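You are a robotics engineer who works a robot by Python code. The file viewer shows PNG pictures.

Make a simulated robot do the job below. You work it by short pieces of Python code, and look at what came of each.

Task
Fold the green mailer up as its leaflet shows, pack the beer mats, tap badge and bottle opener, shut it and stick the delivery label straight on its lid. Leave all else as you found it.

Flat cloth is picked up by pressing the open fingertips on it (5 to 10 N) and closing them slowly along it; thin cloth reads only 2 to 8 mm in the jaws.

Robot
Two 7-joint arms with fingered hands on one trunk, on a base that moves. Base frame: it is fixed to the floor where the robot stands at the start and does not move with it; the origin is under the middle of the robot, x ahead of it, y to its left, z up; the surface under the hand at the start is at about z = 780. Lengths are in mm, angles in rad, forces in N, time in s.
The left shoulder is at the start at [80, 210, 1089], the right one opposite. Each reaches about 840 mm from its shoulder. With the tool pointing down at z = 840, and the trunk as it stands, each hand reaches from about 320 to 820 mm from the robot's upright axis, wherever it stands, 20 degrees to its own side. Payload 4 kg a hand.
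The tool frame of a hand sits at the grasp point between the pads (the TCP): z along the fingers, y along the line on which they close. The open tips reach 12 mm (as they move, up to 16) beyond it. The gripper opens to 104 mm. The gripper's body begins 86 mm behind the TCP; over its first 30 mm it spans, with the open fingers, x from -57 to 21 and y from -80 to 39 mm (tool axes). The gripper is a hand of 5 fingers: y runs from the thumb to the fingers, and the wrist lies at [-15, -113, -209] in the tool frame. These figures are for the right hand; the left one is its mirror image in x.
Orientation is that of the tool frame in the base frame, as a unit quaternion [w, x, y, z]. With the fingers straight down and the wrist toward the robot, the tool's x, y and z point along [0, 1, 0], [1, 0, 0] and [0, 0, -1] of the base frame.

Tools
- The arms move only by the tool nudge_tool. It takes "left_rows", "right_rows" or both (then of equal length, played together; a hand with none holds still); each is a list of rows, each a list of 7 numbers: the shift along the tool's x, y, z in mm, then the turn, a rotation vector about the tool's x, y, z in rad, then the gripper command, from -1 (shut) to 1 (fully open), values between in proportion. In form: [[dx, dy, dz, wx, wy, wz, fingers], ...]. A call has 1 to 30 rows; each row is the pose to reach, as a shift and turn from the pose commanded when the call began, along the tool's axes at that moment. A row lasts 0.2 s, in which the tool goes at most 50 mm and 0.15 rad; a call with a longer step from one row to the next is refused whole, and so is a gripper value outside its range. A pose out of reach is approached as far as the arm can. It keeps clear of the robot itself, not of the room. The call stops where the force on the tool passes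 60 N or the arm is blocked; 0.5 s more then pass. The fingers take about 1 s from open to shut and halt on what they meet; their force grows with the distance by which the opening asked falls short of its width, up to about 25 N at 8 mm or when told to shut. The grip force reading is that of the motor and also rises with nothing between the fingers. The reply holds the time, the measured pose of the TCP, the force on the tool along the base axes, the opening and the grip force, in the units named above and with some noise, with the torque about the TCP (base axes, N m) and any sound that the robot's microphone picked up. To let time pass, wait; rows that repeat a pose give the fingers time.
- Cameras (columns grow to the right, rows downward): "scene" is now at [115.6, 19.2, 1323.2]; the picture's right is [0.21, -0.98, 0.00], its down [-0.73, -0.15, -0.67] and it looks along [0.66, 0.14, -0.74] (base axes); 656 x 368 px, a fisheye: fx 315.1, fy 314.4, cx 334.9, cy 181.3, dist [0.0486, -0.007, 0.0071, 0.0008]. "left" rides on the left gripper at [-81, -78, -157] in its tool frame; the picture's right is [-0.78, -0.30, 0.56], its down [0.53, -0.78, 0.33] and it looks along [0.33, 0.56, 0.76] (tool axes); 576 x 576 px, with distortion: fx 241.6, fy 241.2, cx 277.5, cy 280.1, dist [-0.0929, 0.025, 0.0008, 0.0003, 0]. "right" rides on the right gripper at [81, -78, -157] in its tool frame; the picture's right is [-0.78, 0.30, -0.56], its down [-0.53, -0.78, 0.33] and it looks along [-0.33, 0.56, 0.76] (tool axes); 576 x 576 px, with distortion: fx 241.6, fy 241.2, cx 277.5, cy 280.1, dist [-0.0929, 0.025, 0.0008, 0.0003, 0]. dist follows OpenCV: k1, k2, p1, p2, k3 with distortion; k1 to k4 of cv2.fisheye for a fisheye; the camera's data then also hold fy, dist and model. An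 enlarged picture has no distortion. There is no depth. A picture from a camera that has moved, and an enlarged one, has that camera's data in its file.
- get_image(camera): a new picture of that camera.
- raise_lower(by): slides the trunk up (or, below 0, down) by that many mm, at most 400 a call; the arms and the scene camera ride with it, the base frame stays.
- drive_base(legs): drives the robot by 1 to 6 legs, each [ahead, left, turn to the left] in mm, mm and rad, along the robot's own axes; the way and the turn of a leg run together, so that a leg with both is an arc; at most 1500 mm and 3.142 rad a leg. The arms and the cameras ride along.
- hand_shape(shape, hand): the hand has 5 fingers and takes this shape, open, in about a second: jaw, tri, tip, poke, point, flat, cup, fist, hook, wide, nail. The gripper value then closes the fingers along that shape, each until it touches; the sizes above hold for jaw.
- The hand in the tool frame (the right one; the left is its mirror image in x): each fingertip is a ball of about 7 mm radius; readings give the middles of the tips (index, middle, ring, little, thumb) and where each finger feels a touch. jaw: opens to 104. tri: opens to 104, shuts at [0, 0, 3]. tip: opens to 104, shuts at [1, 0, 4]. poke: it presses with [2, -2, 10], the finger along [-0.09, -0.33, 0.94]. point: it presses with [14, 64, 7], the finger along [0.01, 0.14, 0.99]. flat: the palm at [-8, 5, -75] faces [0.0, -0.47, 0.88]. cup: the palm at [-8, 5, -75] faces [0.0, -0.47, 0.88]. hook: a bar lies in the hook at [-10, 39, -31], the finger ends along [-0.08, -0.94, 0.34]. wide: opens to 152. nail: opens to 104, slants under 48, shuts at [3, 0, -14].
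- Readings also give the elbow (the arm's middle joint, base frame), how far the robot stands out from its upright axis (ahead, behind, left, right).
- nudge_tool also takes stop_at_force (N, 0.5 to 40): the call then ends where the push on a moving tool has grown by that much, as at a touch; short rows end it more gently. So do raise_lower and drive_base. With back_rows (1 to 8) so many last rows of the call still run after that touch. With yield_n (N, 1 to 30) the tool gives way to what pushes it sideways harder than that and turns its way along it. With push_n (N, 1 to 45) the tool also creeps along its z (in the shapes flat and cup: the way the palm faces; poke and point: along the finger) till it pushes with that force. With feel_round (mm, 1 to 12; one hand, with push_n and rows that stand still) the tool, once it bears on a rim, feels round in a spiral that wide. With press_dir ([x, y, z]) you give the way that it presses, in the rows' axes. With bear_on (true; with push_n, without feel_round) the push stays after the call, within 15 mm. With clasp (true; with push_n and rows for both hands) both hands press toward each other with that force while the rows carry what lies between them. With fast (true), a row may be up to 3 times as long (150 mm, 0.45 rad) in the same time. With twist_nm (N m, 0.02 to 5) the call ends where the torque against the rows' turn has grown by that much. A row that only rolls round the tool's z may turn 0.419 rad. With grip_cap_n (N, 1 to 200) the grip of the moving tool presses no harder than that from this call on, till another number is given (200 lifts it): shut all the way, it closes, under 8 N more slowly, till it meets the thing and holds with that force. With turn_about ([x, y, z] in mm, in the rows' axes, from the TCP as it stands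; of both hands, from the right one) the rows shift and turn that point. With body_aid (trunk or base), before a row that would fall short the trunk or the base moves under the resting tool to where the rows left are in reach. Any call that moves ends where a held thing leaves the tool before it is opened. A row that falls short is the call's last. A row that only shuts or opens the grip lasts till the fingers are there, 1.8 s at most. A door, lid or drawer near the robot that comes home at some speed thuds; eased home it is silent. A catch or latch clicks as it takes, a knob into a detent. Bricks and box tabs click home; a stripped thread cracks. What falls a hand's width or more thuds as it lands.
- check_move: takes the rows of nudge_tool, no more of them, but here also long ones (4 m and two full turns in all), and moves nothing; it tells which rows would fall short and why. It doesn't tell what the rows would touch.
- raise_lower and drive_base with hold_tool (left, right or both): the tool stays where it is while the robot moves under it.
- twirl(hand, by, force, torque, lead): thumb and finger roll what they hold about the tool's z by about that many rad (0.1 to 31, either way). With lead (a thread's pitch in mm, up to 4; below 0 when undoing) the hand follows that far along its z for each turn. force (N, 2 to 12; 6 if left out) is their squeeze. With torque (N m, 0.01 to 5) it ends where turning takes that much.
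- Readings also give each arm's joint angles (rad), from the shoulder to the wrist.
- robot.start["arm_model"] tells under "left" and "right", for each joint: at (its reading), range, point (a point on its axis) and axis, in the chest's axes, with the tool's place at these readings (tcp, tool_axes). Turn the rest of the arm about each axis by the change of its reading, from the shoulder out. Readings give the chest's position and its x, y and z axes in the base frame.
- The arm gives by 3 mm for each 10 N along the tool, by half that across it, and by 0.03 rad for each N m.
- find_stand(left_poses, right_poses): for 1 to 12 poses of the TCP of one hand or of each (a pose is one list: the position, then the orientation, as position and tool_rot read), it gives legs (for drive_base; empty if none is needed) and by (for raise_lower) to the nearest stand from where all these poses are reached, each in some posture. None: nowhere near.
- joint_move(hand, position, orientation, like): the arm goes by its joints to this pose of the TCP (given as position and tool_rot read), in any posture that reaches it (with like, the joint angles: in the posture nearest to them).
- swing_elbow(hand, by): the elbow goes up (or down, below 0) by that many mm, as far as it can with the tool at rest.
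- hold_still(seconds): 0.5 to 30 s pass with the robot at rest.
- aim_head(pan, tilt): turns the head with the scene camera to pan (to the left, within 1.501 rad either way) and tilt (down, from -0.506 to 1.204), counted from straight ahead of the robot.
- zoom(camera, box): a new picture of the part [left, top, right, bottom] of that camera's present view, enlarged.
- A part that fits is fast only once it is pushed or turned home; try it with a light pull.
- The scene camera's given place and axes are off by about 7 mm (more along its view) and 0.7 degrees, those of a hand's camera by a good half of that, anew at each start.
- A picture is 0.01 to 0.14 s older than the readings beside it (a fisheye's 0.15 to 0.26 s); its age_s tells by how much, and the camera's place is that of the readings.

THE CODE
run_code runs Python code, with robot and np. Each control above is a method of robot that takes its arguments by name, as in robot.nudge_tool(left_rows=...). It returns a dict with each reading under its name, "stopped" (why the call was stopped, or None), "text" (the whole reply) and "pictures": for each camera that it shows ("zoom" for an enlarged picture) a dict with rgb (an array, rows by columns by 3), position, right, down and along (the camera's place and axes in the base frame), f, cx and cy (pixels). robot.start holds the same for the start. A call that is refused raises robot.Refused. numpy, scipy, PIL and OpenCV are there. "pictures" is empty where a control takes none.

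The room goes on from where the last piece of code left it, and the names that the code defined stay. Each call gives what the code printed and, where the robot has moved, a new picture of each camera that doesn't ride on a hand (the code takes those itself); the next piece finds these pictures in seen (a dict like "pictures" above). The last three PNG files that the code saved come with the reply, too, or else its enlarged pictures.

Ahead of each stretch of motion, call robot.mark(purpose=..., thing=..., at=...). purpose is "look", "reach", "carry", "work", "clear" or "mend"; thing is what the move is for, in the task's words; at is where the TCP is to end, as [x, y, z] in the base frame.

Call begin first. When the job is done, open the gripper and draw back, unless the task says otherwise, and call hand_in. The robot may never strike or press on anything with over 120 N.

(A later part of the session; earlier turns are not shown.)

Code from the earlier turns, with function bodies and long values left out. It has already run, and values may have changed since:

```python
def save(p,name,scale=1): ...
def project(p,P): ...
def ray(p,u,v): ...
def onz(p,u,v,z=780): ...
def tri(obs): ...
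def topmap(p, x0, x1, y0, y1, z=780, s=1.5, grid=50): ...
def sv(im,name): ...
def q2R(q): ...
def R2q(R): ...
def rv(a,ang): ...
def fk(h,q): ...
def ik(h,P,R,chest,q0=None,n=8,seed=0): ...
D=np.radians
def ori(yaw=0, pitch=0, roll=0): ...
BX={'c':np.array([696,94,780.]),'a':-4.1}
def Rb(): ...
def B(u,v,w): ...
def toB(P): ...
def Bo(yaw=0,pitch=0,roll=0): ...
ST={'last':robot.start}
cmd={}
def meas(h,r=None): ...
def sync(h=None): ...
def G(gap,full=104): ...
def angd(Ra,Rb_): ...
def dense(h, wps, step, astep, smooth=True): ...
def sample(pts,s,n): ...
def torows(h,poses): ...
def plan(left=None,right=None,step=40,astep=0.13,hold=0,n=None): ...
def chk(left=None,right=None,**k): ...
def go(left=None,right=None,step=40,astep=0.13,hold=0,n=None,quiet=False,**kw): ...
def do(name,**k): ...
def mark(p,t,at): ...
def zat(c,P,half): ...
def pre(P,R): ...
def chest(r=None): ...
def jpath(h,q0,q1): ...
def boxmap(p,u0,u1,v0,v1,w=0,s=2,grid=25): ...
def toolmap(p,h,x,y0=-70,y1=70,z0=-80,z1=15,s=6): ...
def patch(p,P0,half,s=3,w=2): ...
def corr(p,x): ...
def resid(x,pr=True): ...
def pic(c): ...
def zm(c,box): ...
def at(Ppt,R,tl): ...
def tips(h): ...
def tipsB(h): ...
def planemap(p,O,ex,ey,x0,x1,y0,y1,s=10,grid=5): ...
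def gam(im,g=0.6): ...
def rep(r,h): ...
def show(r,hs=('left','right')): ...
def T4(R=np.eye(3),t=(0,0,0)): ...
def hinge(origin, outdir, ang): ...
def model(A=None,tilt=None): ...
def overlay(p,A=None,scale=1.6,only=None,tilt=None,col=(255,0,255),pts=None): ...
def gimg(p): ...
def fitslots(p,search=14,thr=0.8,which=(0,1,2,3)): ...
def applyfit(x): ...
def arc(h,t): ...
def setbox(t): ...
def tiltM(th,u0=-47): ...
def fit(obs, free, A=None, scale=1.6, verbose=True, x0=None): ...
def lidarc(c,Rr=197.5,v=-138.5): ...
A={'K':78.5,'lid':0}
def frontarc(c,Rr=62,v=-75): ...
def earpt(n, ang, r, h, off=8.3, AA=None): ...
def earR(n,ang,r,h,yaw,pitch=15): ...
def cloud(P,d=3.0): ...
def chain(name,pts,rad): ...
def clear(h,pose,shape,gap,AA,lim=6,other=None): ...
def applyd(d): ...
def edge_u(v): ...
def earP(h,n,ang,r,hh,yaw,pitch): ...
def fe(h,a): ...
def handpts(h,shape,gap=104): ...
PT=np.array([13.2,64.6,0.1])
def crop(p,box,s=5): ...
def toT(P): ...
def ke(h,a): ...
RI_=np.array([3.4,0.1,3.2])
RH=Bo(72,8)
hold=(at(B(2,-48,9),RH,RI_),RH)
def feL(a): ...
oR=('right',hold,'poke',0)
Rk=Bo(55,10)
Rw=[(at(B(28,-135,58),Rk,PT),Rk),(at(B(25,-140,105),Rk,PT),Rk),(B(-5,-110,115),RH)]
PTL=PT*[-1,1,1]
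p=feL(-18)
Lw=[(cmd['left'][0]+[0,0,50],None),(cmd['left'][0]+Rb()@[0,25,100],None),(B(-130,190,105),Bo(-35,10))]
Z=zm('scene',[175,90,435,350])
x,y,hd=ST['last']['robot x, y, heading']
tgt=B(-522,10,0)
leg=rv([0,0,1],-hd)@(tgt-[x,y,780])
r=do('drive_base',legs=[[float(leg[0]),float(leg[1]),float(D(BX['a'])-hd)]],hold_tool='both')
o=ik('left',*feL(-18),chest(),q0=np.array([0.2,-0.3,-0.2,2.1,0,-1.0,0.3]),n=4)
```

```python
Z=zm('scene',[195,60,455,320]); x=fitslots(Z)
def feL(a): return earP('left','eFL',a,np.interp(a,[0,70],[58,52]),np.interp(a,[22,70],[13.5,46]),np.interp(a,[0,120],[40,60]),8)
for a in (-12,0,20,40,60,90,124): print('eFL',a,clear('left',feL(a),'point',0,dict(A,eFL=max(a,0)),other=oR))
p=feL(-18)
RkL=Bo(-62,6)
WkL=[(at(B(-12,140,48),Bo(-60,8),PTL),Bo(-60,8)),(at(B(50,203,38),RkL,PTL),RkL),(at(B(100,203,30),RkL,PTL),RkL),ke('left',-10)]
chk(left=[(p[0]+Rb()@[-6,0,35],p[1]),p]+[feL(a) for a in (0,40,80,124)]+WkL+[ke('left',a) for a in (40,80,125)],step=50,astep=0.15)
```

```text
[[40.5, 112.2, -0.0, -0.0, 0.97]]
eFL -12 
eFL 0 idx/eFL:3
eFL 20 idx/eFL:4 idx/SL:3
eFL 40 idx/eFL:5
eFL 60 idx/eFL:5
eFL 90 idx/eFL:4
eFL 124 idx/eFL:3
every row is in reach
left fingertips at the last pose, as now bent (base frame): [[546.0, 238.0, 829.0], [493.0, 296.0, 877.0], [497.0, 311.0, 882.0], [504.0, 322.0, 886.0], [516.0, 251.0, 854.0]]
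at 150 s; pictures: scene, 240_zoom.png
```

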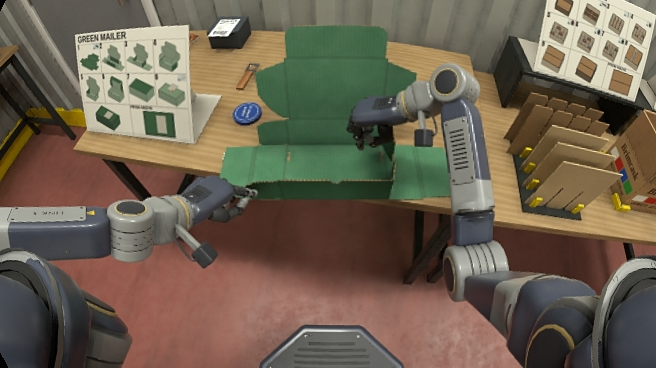

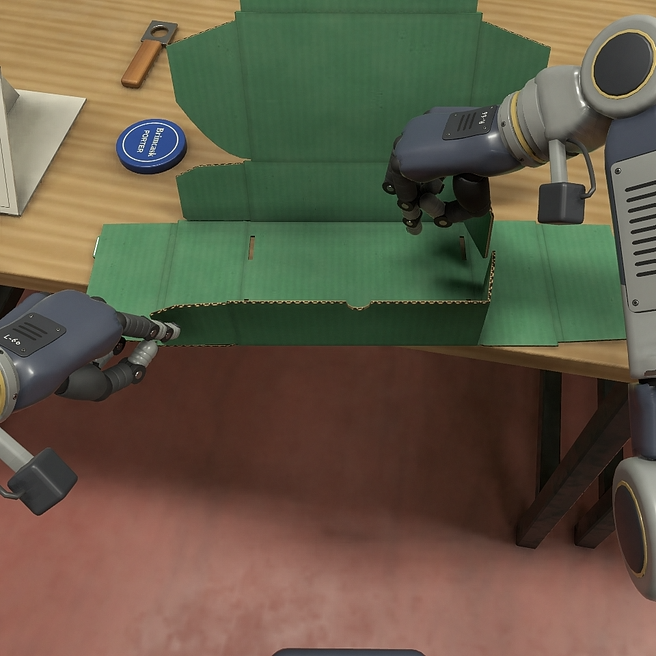

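```python
sync()
r=go([(p[0]+Rb()@[-4,0,25],p[1]),p],[(at(B(2,-48,17),RH,RI_),RH)],step=28,hold=1); print(r['left_fingertips'][0],r['right_fingertips'][0])
sync()
mark('work','green mailer bottom (hold down)',hold[0])
r=go(right=[(cmd['right'][0]-[0,0,13],None)],step=4,stop_at_force=5,quiet=True)
r=go(right=[(None,None)],hold=2,push_n=20,bear_on=True)
mark('work','green mailer front left ear',feL(124)[0])
r=go(left=[feL(a) for a in np.linspace(-8,50,8)],step=6,stop_at_force=6); print(r['left_fingertips'][0])
if not r['stopped']: r=go(left=[feL(a) for a in np.linspace(58,124,8)],step=9,hold=2)
Z=zm('scene',[215,100,395,280]); sv(overlay(Z,dict(A,eFL=124)),'a.png')
```

```text
t 150.6 stopped: 
  left B [-143.7  220.2    5.2] F_B [ 0.5  0.  -0.6] T [-0.03, 0.03, 0.03] gap 0.0 gf 0.1 elbow [  26.  491. 1176.] q [ 1.3   1.56 -2.42  2.   -0.13 -0.14  1.38]
   touch None meanF None idx,thumb [-106.9  172.8   11.2] [-134.3  189.8   36.6] []
  right B [  5.1 -49.6  21.7] F_B [ 1.  -0.5  0.3] T [0.04, -0.03, 0.05] gap 0.0 gf 0.0 elbow [ 328. -175.  894.] q [ 0.09  0.53 -0.21  1.31  0.81 -1.48 -1.09]
   touch None meanF None idx,thumb [  2.5 -49.1  18.2] [ -3.3 -55.6  61.7] []
[-12.8, 58.9, 2.3] [2.6, -0.8, 3.4]
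t 152.1 stopped: stopped in row 4 (right hand): the force on the tool changed by as much as was asked; the commanded pose now l
  right B [  5.5 -49.5  12.2] F_B [0.2 0.  0.1] T [0.03, 0.0, 0.02] gap 0.0 gf 0.1 elbow [ 325. -175.  892.] q [ 0.1   0.53 -0.21  1.3   0.81 -1.46 -1.1 ]
   touch [[5.6, 2.8, 9.7], None, None, None, None] meanF None idx,thumb [  3.  -49.2   9.9] [ -2.6 -56.7  51.9] []
t 153.0 stopped: 
  right B [  4.8 -50.4  12.2] F_B [-1.8  1.3 18.8] T [0.08, 0.11, 0.01] gap 0.0 gf 0.1 elbow [ 325. -175.  892.] q [ 0.1   0.52 -0.2   1.29  0.82 -1.45 -1.12]
   touch [[4.2, 3.2, 10.0], None, None, None, None] meanF [-1.3  0.5 13. ] idx,thumb [  3.1 -50.1   9.2] [ -4.1 -57.7  52.6] []
   {'right_still pressing with': 20}
t 156.7 stopped: 
  left B [-73.6 214.8  25.2] F_B [-1.   0.5 -0.6] T [0.01, 0.01, -0.01] gap 0.0 gf 0.0 elbow [ 101.  486. 1212.] q [ 1.05  1.68 -2.36  1.77 -0.02  0.1   1.45]
   touch [[-9.7, 68.5, 6.3], None, None, None, None] meanF None idx,thumb [-42.7 159.7  32.9] [-68.4 183.3  56.5] []
   {'right_still pressing with': 20}
[-13.9, 62.1, 0.8]
t 160.0 stopped: 
  left B [-47.9 155.7  38. ] F_B [0.  0.9 0.5] T [-0.01, 0.05, 0.06] gap 96.1 gf 0.0 elbow [ 166.  469. 1222.] q [ 0.82  1.73 -2.35  1.67 -0.    0.21  1.48]
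   touch [[-19.2, 68.5, 4.8], None, None, None, None] meanF [0.5 0.7 0. ] idx,thumb [-28.2  94.2  46.6] [-49.4 123.8  69.3] []
   {'right_still pressing with': 20}
at 160 s; pictures: scene, a.png
```

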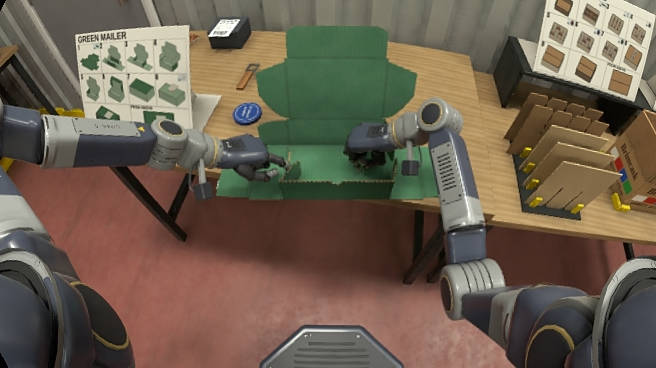

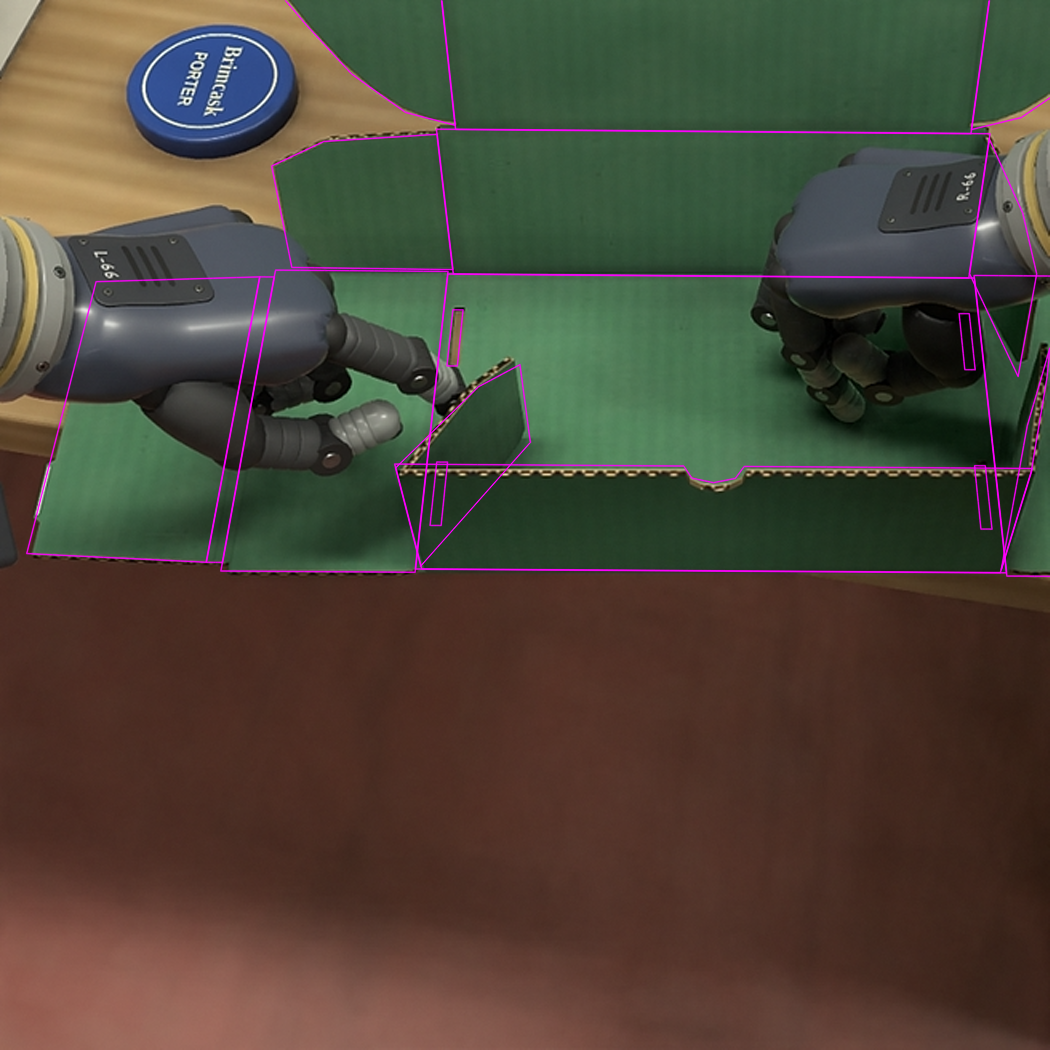

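```python
r=go(left=[feL(133)],step=9,quiet=True)
mark('reach','green mailer back left ear',WkL[-1][0])
r=go(left=[feL(110)]+WkL,step=24,quiet=True)
mark('work','green mailer back left ear',ke('left',124)[0])
r=go(left=[ke('left',a) for a in np.linspace(0,45,7)],step=6,stop_at_force=6)
if not r['stopped']: r=go(left=[ke('left',a) for a in np.linspace(54,125,8)],step=9,hold=2)
Z=zm('scene',[215,100,395,280]); sv(overlay(Z,dict(A,eFL=83,eKL=125)),'a.png')
```

```text
t 166.0 stopped: 
  left B [ 30.4 225.2  32.8] F_B [0.1 0.7 1. ] T [0.0, 0.02, 0.02] gap 0.1 gf 0.0 elbow [ 163.  476. 1186.] q [ 0.83  1.61 -2.25  1.27 -0.26  0.54  1.65]
   touch [[-21.1, 59.0, -22.3], None, None, None, None] meanF None idx,thumb [ 51.6 164.3  40.8] [ 29.8 192.8  63.7] []
   {'right_still pressing with': 20}
t 168.5 stopped: 
  left B [  8.3 148.2  40. ] F_B [0.  0.9 0.3] T [-0.03, -0.03, 0.02] gap 96.0 gf 0.1 elbow [ 186.  462. 1207.] q [ 0.76  1.67 -2.3   1.55 -0.18  0.13  1.8 ]
   touch [[-18.1, 67.7, 6.0], None, None, None, None] meanF [-0.1  0.6 -0.2] idx,thumb [37.3 92.6 50.8] [ 11.7 117.3  72.2] []
   {'right_still pressing with': 20}
at 169 s; pictures: scene, a.png
```

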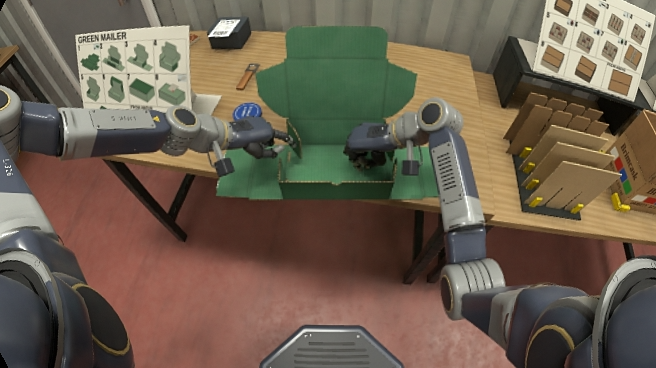

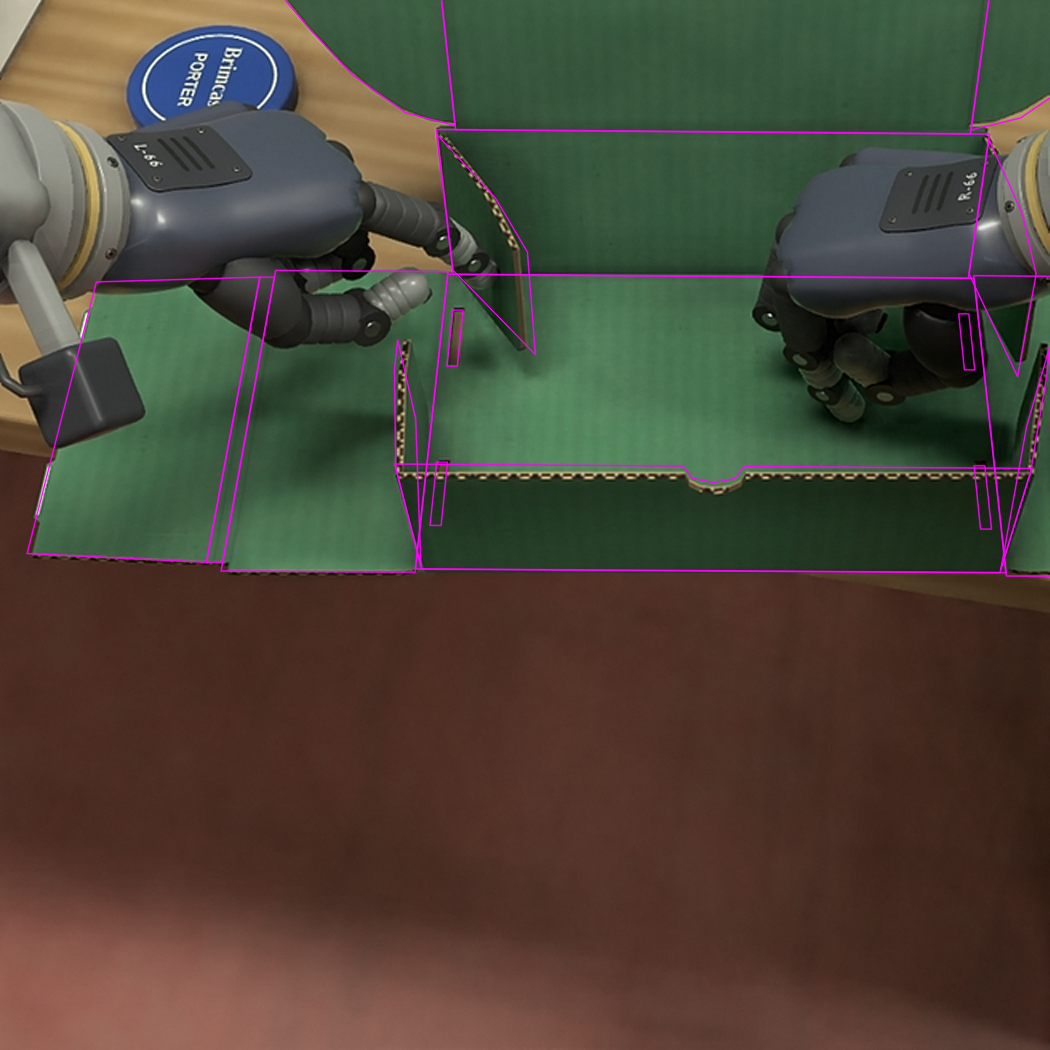

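```python
A.update(eFL=85,eKL=82,F=88.5)
def jidx(h,gap): return np.array([6.0*(1 if h=='right' else -1),6.5+gap/2,3.3])
def sidepose(h,s,w,u,yaw,pitch,gap):
    sg=1 if h=='left' else -1; R=Bo(-sg*yaw,pitch); return (at(B(u,sg*(118.5-s),w),R,jidx(h,gap)),R,G(gap))
def ph1(h,S):
    a=D(S); Rr=np.interp(S,[0,90],[130,128]); off=9
    return sidepose(h,-Rr*np.cos(a)-off*np.sin(a),1+Rr*np.sin(a)-off*np.cos(a),np.interp(S,[10,90],[-56,-30]),np.interp(S,[0,90],[45,70]),np.interp(S,[0,30,90],[50,45,24]),104)
def ph2(h,ps):
    a=D(ps); Rr=np.interp(ps,[0,90,180],[46,44,47]); off=9
    hs=np.interp(ps,[0,90,180],[0,4.5,6.5]); hw=np.interp(ps,[0,90,180],[85,83,78.5])
    s=hs+Rr*np.sin(a)-off*np.cos(a); w=hw+Rr*np.cos(a)+off*np.sin(a)
    gap=104 if ps<=45 else np.interp(ps,[45,100],[104,0])+np.interp(ps,[45,100],[0,1])*(s+9.5-14)
    return sidepose(h,s,w,np.interp(ps,[0,90],[-30,-16]),np.interp(ps,[0,90],[70,88]),np.interp(ps,[0,90,130],[24,6,0]),gap)
def gapof(p): return (p[2]+1)*52
oR=('right',meas('right'),'poke',0)
ent=[sidepose('left',-185,45,-62,48,42,104),sidepose('left',-175,-12,-60,45,50,104),sidepose('left',-132,-13,-56,45,50,104)]
for p in ent: print('ent',clear('left',p,'jaw',104,A))
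for S in (0,15,30,45,60,75,90): print('S',S,clear('left',ph1('left',S),'jaw',104,dict(A,SL=S),other=oR))
for ps in (0,30,60,90,110,130,150,170,180): p=ph2('left',ps); print('psi',ps,round(gapof(p)),clear('left',p,'jaw',gapof(p),dict(A,SL=90,eFL=90,eKL=90,s1L=ps*0.5,s2L=ps*0.5),other=oR))
Rk=Bo(-56,10); out=[ke('left',131),(at(B(28,140,56),Rk,PTL),Rk),(B(-50,270,70),Bo(-52,25))]
chk(left=out+ent+[ph1('left',S) for S in (0,30,60,90)]+[ph2('left',ps) for ps in (45,90,135,180)],step=50,astep=0.15)
```

```text
ent 
ent 
ent idx/s2L:-5 mid/s2L:-8 ring/s2L:-2
S 0 idx/s2L:-9 mid/s2L:-7 ring/s2L:-7
S 15 idx/s2L:-8 mid/s2L:-8 ring/s2L:-3
S 30 idx/s2L:-3 mid/s2L:-8 ring/s2L:2
S 45 idx/s2L:1 mid/s2L:-3
S 60 idx/s2L:2 mid/s2L:1
S 75 idx/s2L:2 mid/s2L:4
S 90 idx/s2L:2
psi 0 104 idx/s2L:2
psi 30 104 idx/s2L:2 mid/s2L:4
psi 60 85 idx/s2L:1 mid/s2L:1 ring/s2L:6
psi 90 55 idx/s2L:1 mid/s2L:0 ring/s2L:4
psi 110 45 th/SL:2 th/s1L:3 idx/s2L:1 mid/s2L:0 ring/s2L:4
psi 130 41 th/eFL:5 th/SL:2 th/s1L:6 idx/s2L:0 mid/s2L:0 ring/s2L:3
psi 150 32 th/eFL:5 th/SL:2 idx/s2L:1 mid/s2L:0 ring/s2L:3
psi 170 19 th/eFL:5 th/SL:2 idx/s2L:1 mid/s2L:1 ring/s2L:2 lit/s2L:5
psi 180 11 idx/eFL:6 th/eFL:5 ring/eKL:5 th/SL:2 idx/s2L:1 mid/s2L:1 ring/s2L:1 lit/s2L:2
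every row is in reach
left fingertips at the last pose, as now bent (base frame): [[509.0, 179.0, 815.0], [506.0, 252.0, 872.0], [519.0, 260.0, 878.0], [530.0, 264.0, 882.0], [493.0, 206.0, 842.0]]
at 169 s; pictures: scene
```

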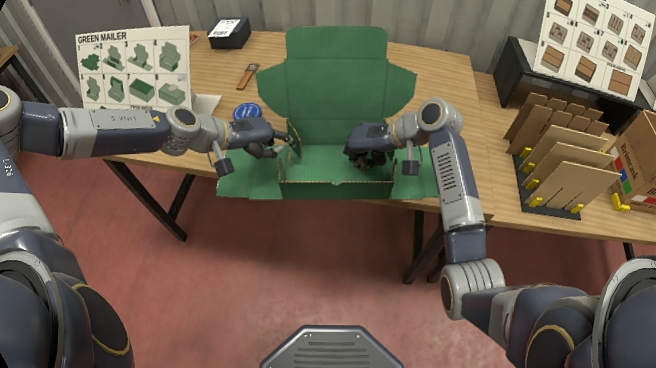

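```python
r=go(left=out[:1],step=9,quiet=True)
mark('reach','green mailer left side wall',ent[-1][0])
r=go(left=out[1:],step=30,quiet=True)
r=do('hand_shape',shape='jaw',hand='left'); sync('left')
r=go(left=ent[:2],step=30,hold=1)
sync('left')
r=go(left=ent[2:],step=15,quiet=True)
mark('work','green mailer left side wall',ph1('left',90)[0])
r=go(left=[ph1('left',S) for S in np.linspace(5,60,10)],step=10,stop_at_force=8)
Z=zm('scene',[195,80,395,280]); sv(overlay(Z,dict(A,SL=58,s1L=3,s2L=3)),'a.png')
pr_=pic('right'); sv(overlay(pr_,dict(A,SL=58,s1L=3,s2L=3)),'b.png')
```

```text
t 173.4 stopped: 
  left B [-85.5 324.5 -54.1] F_B [ 0.1 -0.9  0.5] T [-0.02, -0.05, -0.03] gap 102.6 gf 0.1 elbow [-40. 396. 965.] q [ 1.61  0.81 -2.    0.91 -0.23  1.2   0.81]
   touch None meanF None idx,thumb [-62.  292.5 -13.3] [-111.4  350.1 -100.9] []
   {'right_still pressing with': 20}
!! off left [-2.6  7.7  0.6] 0.022
t 180.7 stopped: 
  left B [-56.7 237.6  78.5] F_B [ 0.3  0.9 -0.8] T [-0.05, 0.02, 0.02] gap 101.4 gf 0.1 elbow [ -12.  478. 1090.] q [ 1.41  1.3  -2.01  1.49 -0.29  0.8   1.26]
   touch [[-9.6, 65.9, 7.4], None, None, None, None] meanF None idx,thumb [-37.7 190.6 111. ] [-79.5 279.3  43.2] []
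   {'right_still pressing with': 20}
at 181 s; pictures: scene, a.png, b.png
```

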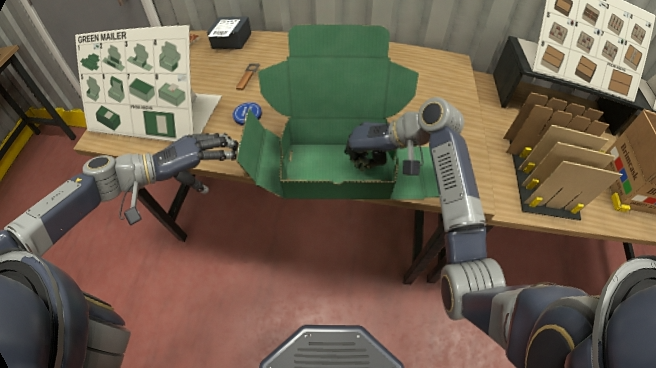

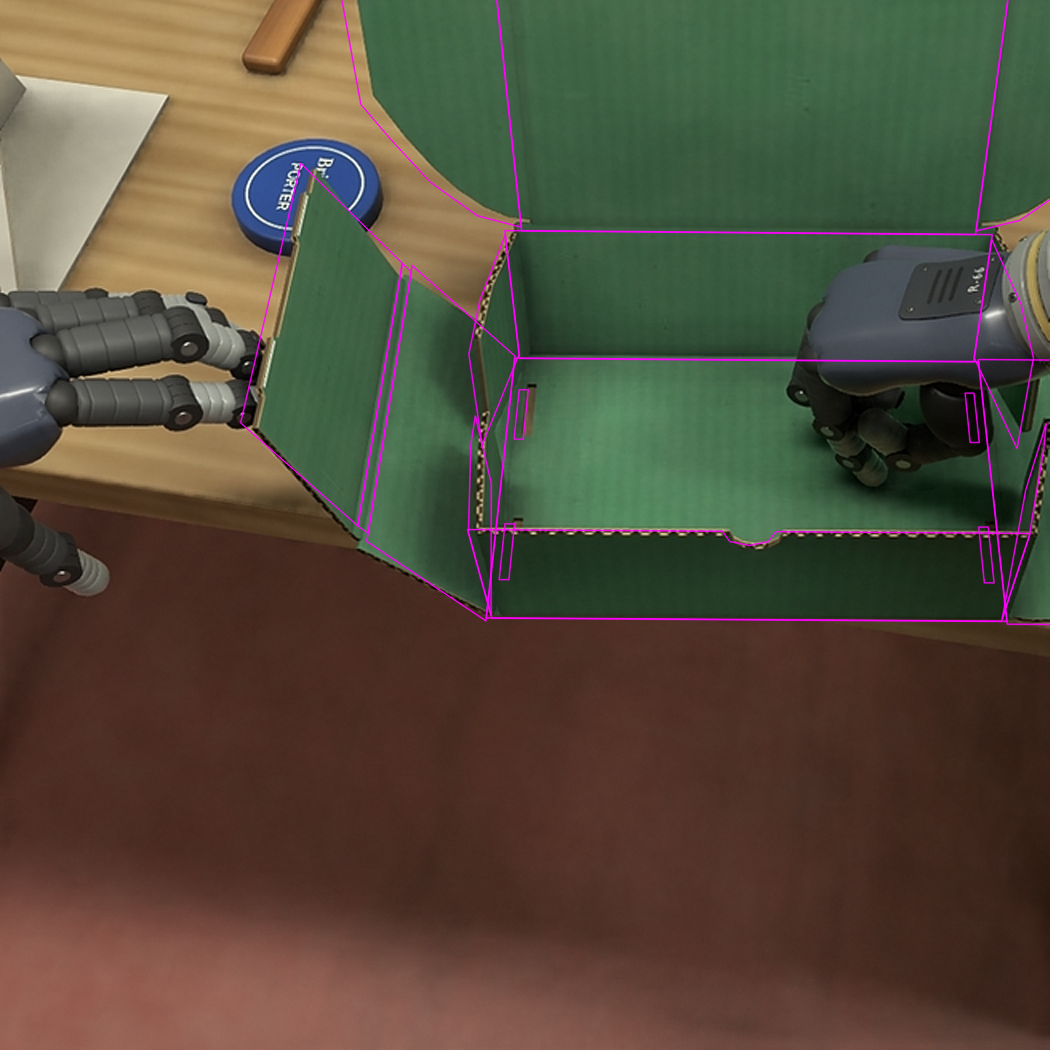

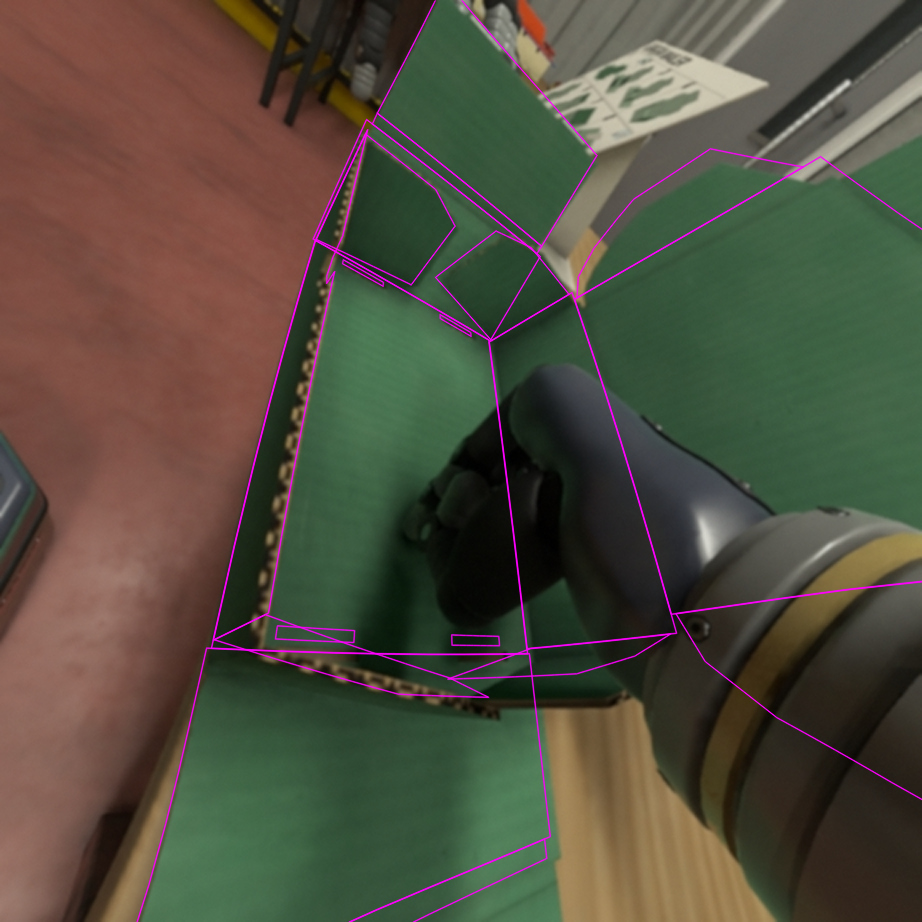

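```python
BX['c']=B(1.5,-2.5,0); sync('left')
r=go(left=[ph1('left',S) for S in np.linspace(66,90,5)]+[ph2('left',ps) for ps in (15,30)],step=10,stop_at_force=9)
if not r['stopped']:
    sync('left')
    r=go(left=[ph2('left',ps) for ps in (45,60,75,90)],step=9,astep=0.08,stop_at_force=9)
AA=dict(A,SL=90,s1L=50,s2L=40,eFL=90,eKL=90)
Z=zm('scene',[215,90,395,270]); sv(overlay(Z,AA),'a.png')
pr_=pic('right'); sv(overlay(pr_,AA),'b.png'); save(pic('left'),'c.png',1.5)
```

```text
t 184.9 stopped: 
  left B [-34.7 159.4 111.6] F_B [0.9 0.7 0.6] T [-0.01, -0.01, -0.02] gap 100.6 gf 0.0 elbow [ 114.  491. 1189.] q [ 0.98  1.63 -2.03  1.51 -0.33  0.73  1.56]
   touch [[-9.4, 63.3, 7.4], None, None, None, None] meanF None idx,thumb [-27.4 105.  126.6] [-48.3 213.4  91.4] []
   {'right_still pressing with': 20}
t 188.0 stopped: 
  left B [-10.  103.7  94.1] F_B [-0.8  1.6  4. ] T [-0.09, -0.06, -0.02] gap 55.8 gf 0.1 elbow [ 218.  446. 1214.] q [ 0.61  1.71 -2.11  1.31 -0.41  0.8   1.67]
   touch [[-10.5, 39.4, 11.5], [8.1, 30.3, 11.4], None, None, None] meanF None idx,thumb [-16.1  66.9  93.5] [-11.4 139.   88. ] []
   {'right_still pressing with': 20}
at 188 s; pictures: scene, a.png, b.png, c.png
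```

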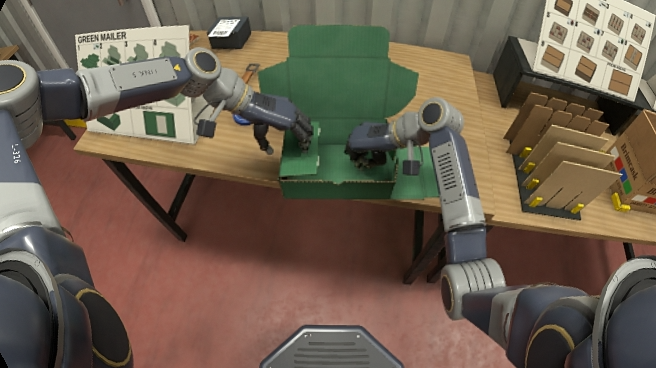

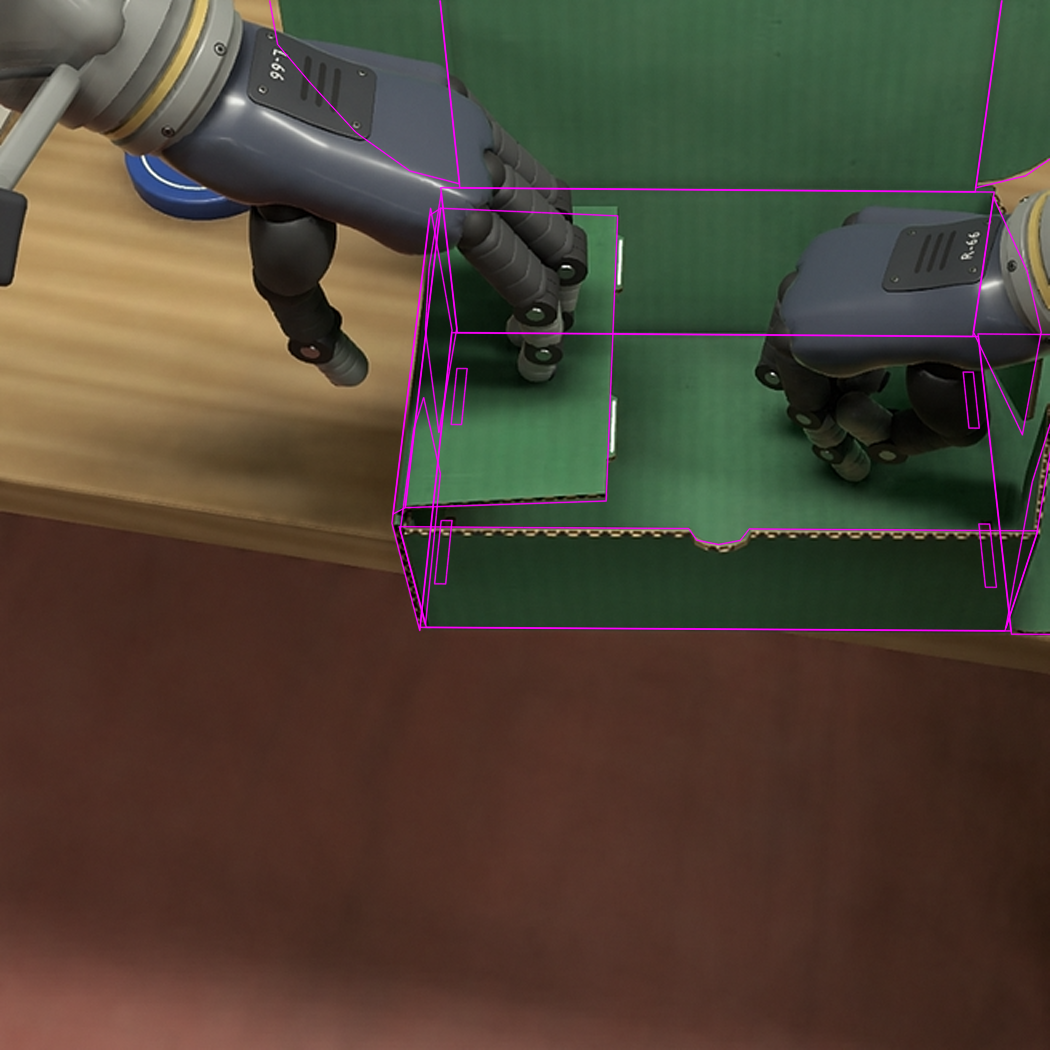

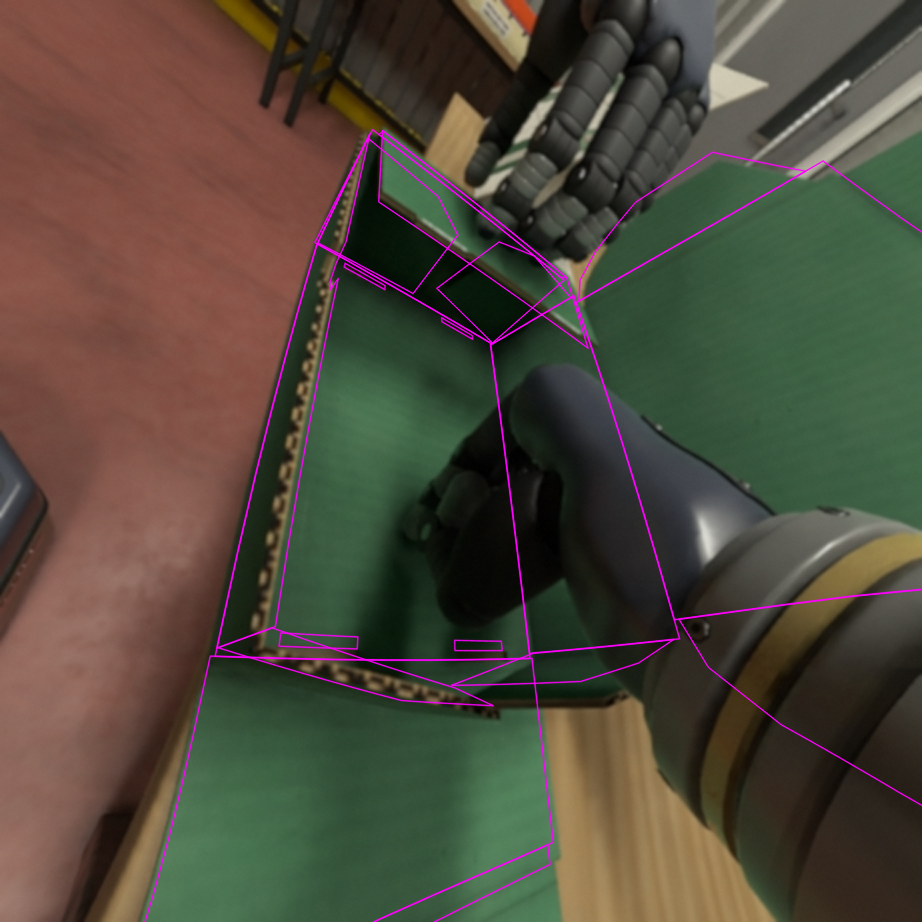

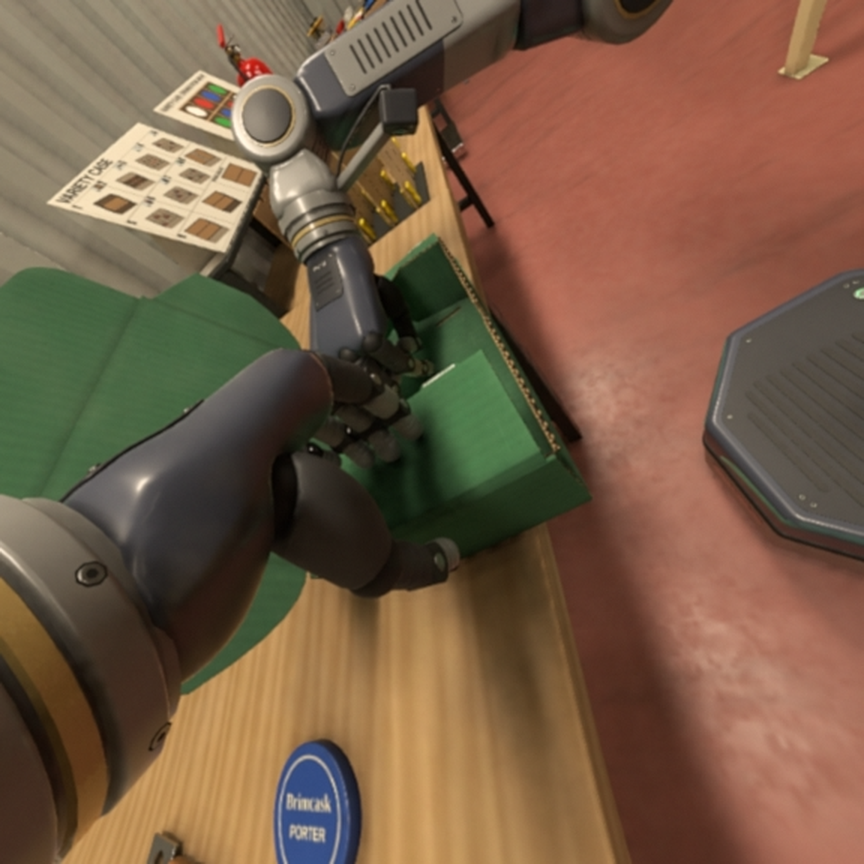

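```python
mark('work','green mailer left inner panel (tabs into slots)',ph2('left',180)[0])
r=go(left=[ph2('left',ps) for ps in (100,112,125,138,150)],step=7,astep=0.08,stop_at_force=12); print(tipsB('left'))
AA=dict(A,SL=90,s1L=85,s2L=65,eFL=90,eKL=90)
Z=zm('scene',[235,110,355,230]); sv(gam(overlay(Z,AA),0.7),'a.png')
pr_=zat('right',B(0,105,35),90); sv(gam(overlay(pr_,AA),0.7),'b.png')
```

```text
t 189.4 stopped: stopped in row 3 (left hand): the force on the tool changed by as much as was asked; the commanded pose now li
  left B [-8.2 97.1 89.8] F_B [0.3 0.8 2.6] T [-0.06, -0.05, 0.01] gap 46.2 gf 0.0 elbow [ 226.  439. 1214.] q [ 0.58  1.71 -2.13  1.31 -0.42  0.78  1.7 ]
   touch [None, [8.5, 28.9, 12.1], None, None, None] meanF None idx,thumb [-12.7  66.5  87.5] [ -8.5 128.6  84.9] []
   {'right_still pressing with': 20}
[[-12.7  66.5  87.5]
 [  4.2  67.1  88.4]
 [ 18.9  67.7  91.8]
 [ 35.3  67.2 104.8]
 [ -8.5 128.6  84.9]]
at 189 s; pictures: scene, a.png, b.png
```

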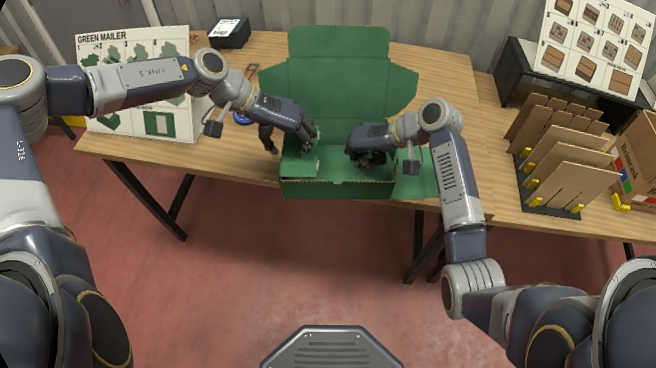

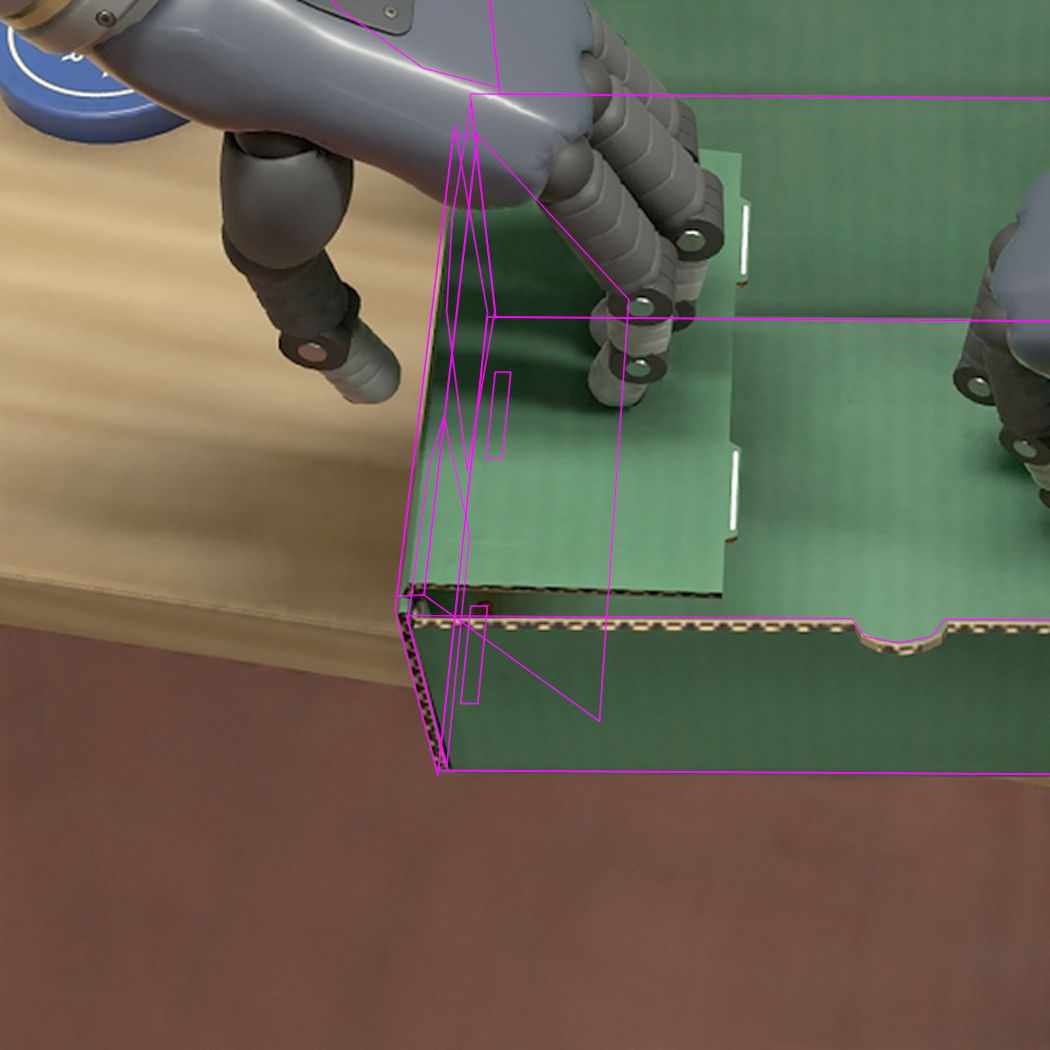

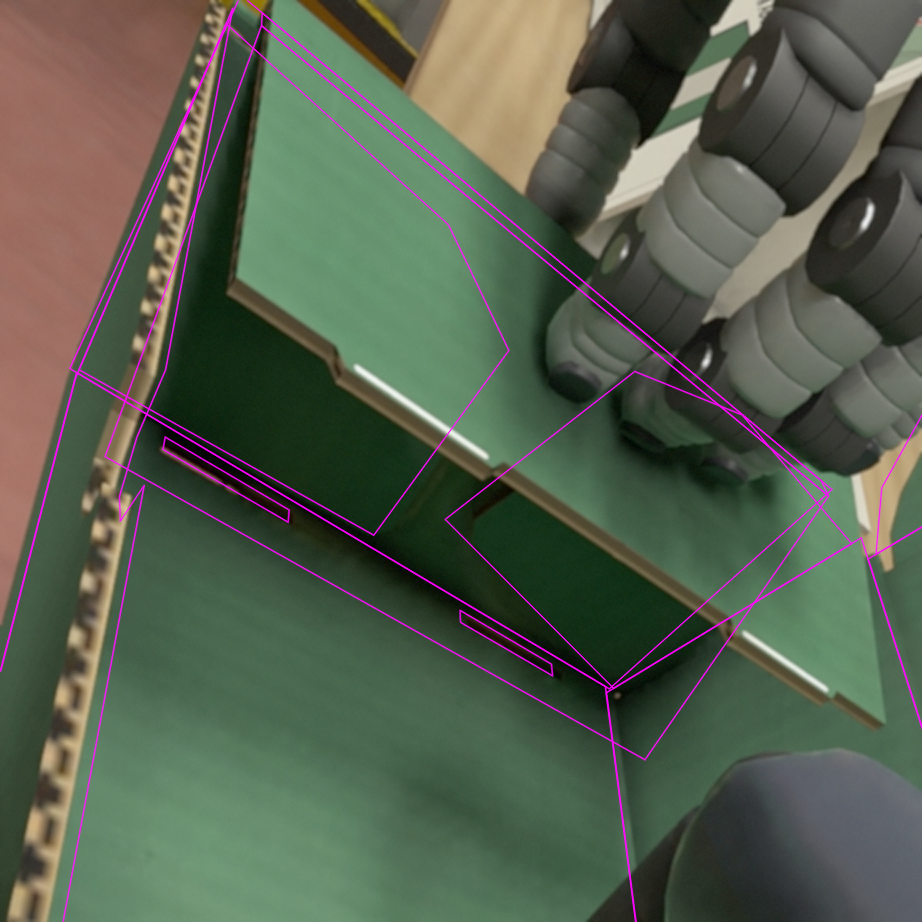

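```python
def ph3(h,ps,extra):
    a=D(ps); Rr=np.interp(ps,[90,180],[47,47]); off=9
    hs=np.interp(ps,[0,90,180],[0,4.5,6.5]); hw=np.interp(ps,[0,90,180],[85,83,78.5])
    s=hs+Rr*np.sin(a)-off*np.cos(a); w=hw+Rr*np.cos(a)+off*np.sin(a)
    return sidepose(h,s,w,-14,88,np.interp(ps,[90,130],[5,0]),max(s+9.5-14+extra,0))
r=go(left=[ph3('left',97,12),ph3('left',108,12)],step=4,astep=0.08,stop_at_force=10,hold=2); print(tipsB('left'))
AA=dict(A,SL=90,s1L=60,s2L=48,eFL=90,eKL=90)
Z=zm('scene',[235,110,355,230]); sv(gam(overlay(Z,AA),0.7),'a.png')
pl_=zat('left',B(-60,112,70),70); save(pl_,'b.png',1.5)
```

```text
t 191.0 stopped: stopped in row 5 (left hand): the force on the tool changed by as much as was asked; the commanded pose now li
  left B [ -8.2 102.2  84.9] F_B [ 0.1 -0.1  3. ] T [-0.1, -0.09, 0.01] gap 61.6 gf 0.0 elbow [ 226.  435. 1218.] q [ 0.58  1.71 -2.14  1.3  -0.42  0.78  1.7 ]
   touch [None, [11.8, 40.4, 12.8], None, None, None] meanF None idx,thumb [-12.7  64.4  82.7] [-10.1 139.9  79.7] []
   {'right_still pressing with': 20}
[[-12.7  64.4  82.7]
 [  4.6  61.4  83.8]
 [ 20.   66.6  86.1]
 [ 35.9  66.3  99.8]
 [-10.1 139.9  79.7]]
at 191 s; pictures: scene, a.png, b.png
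```

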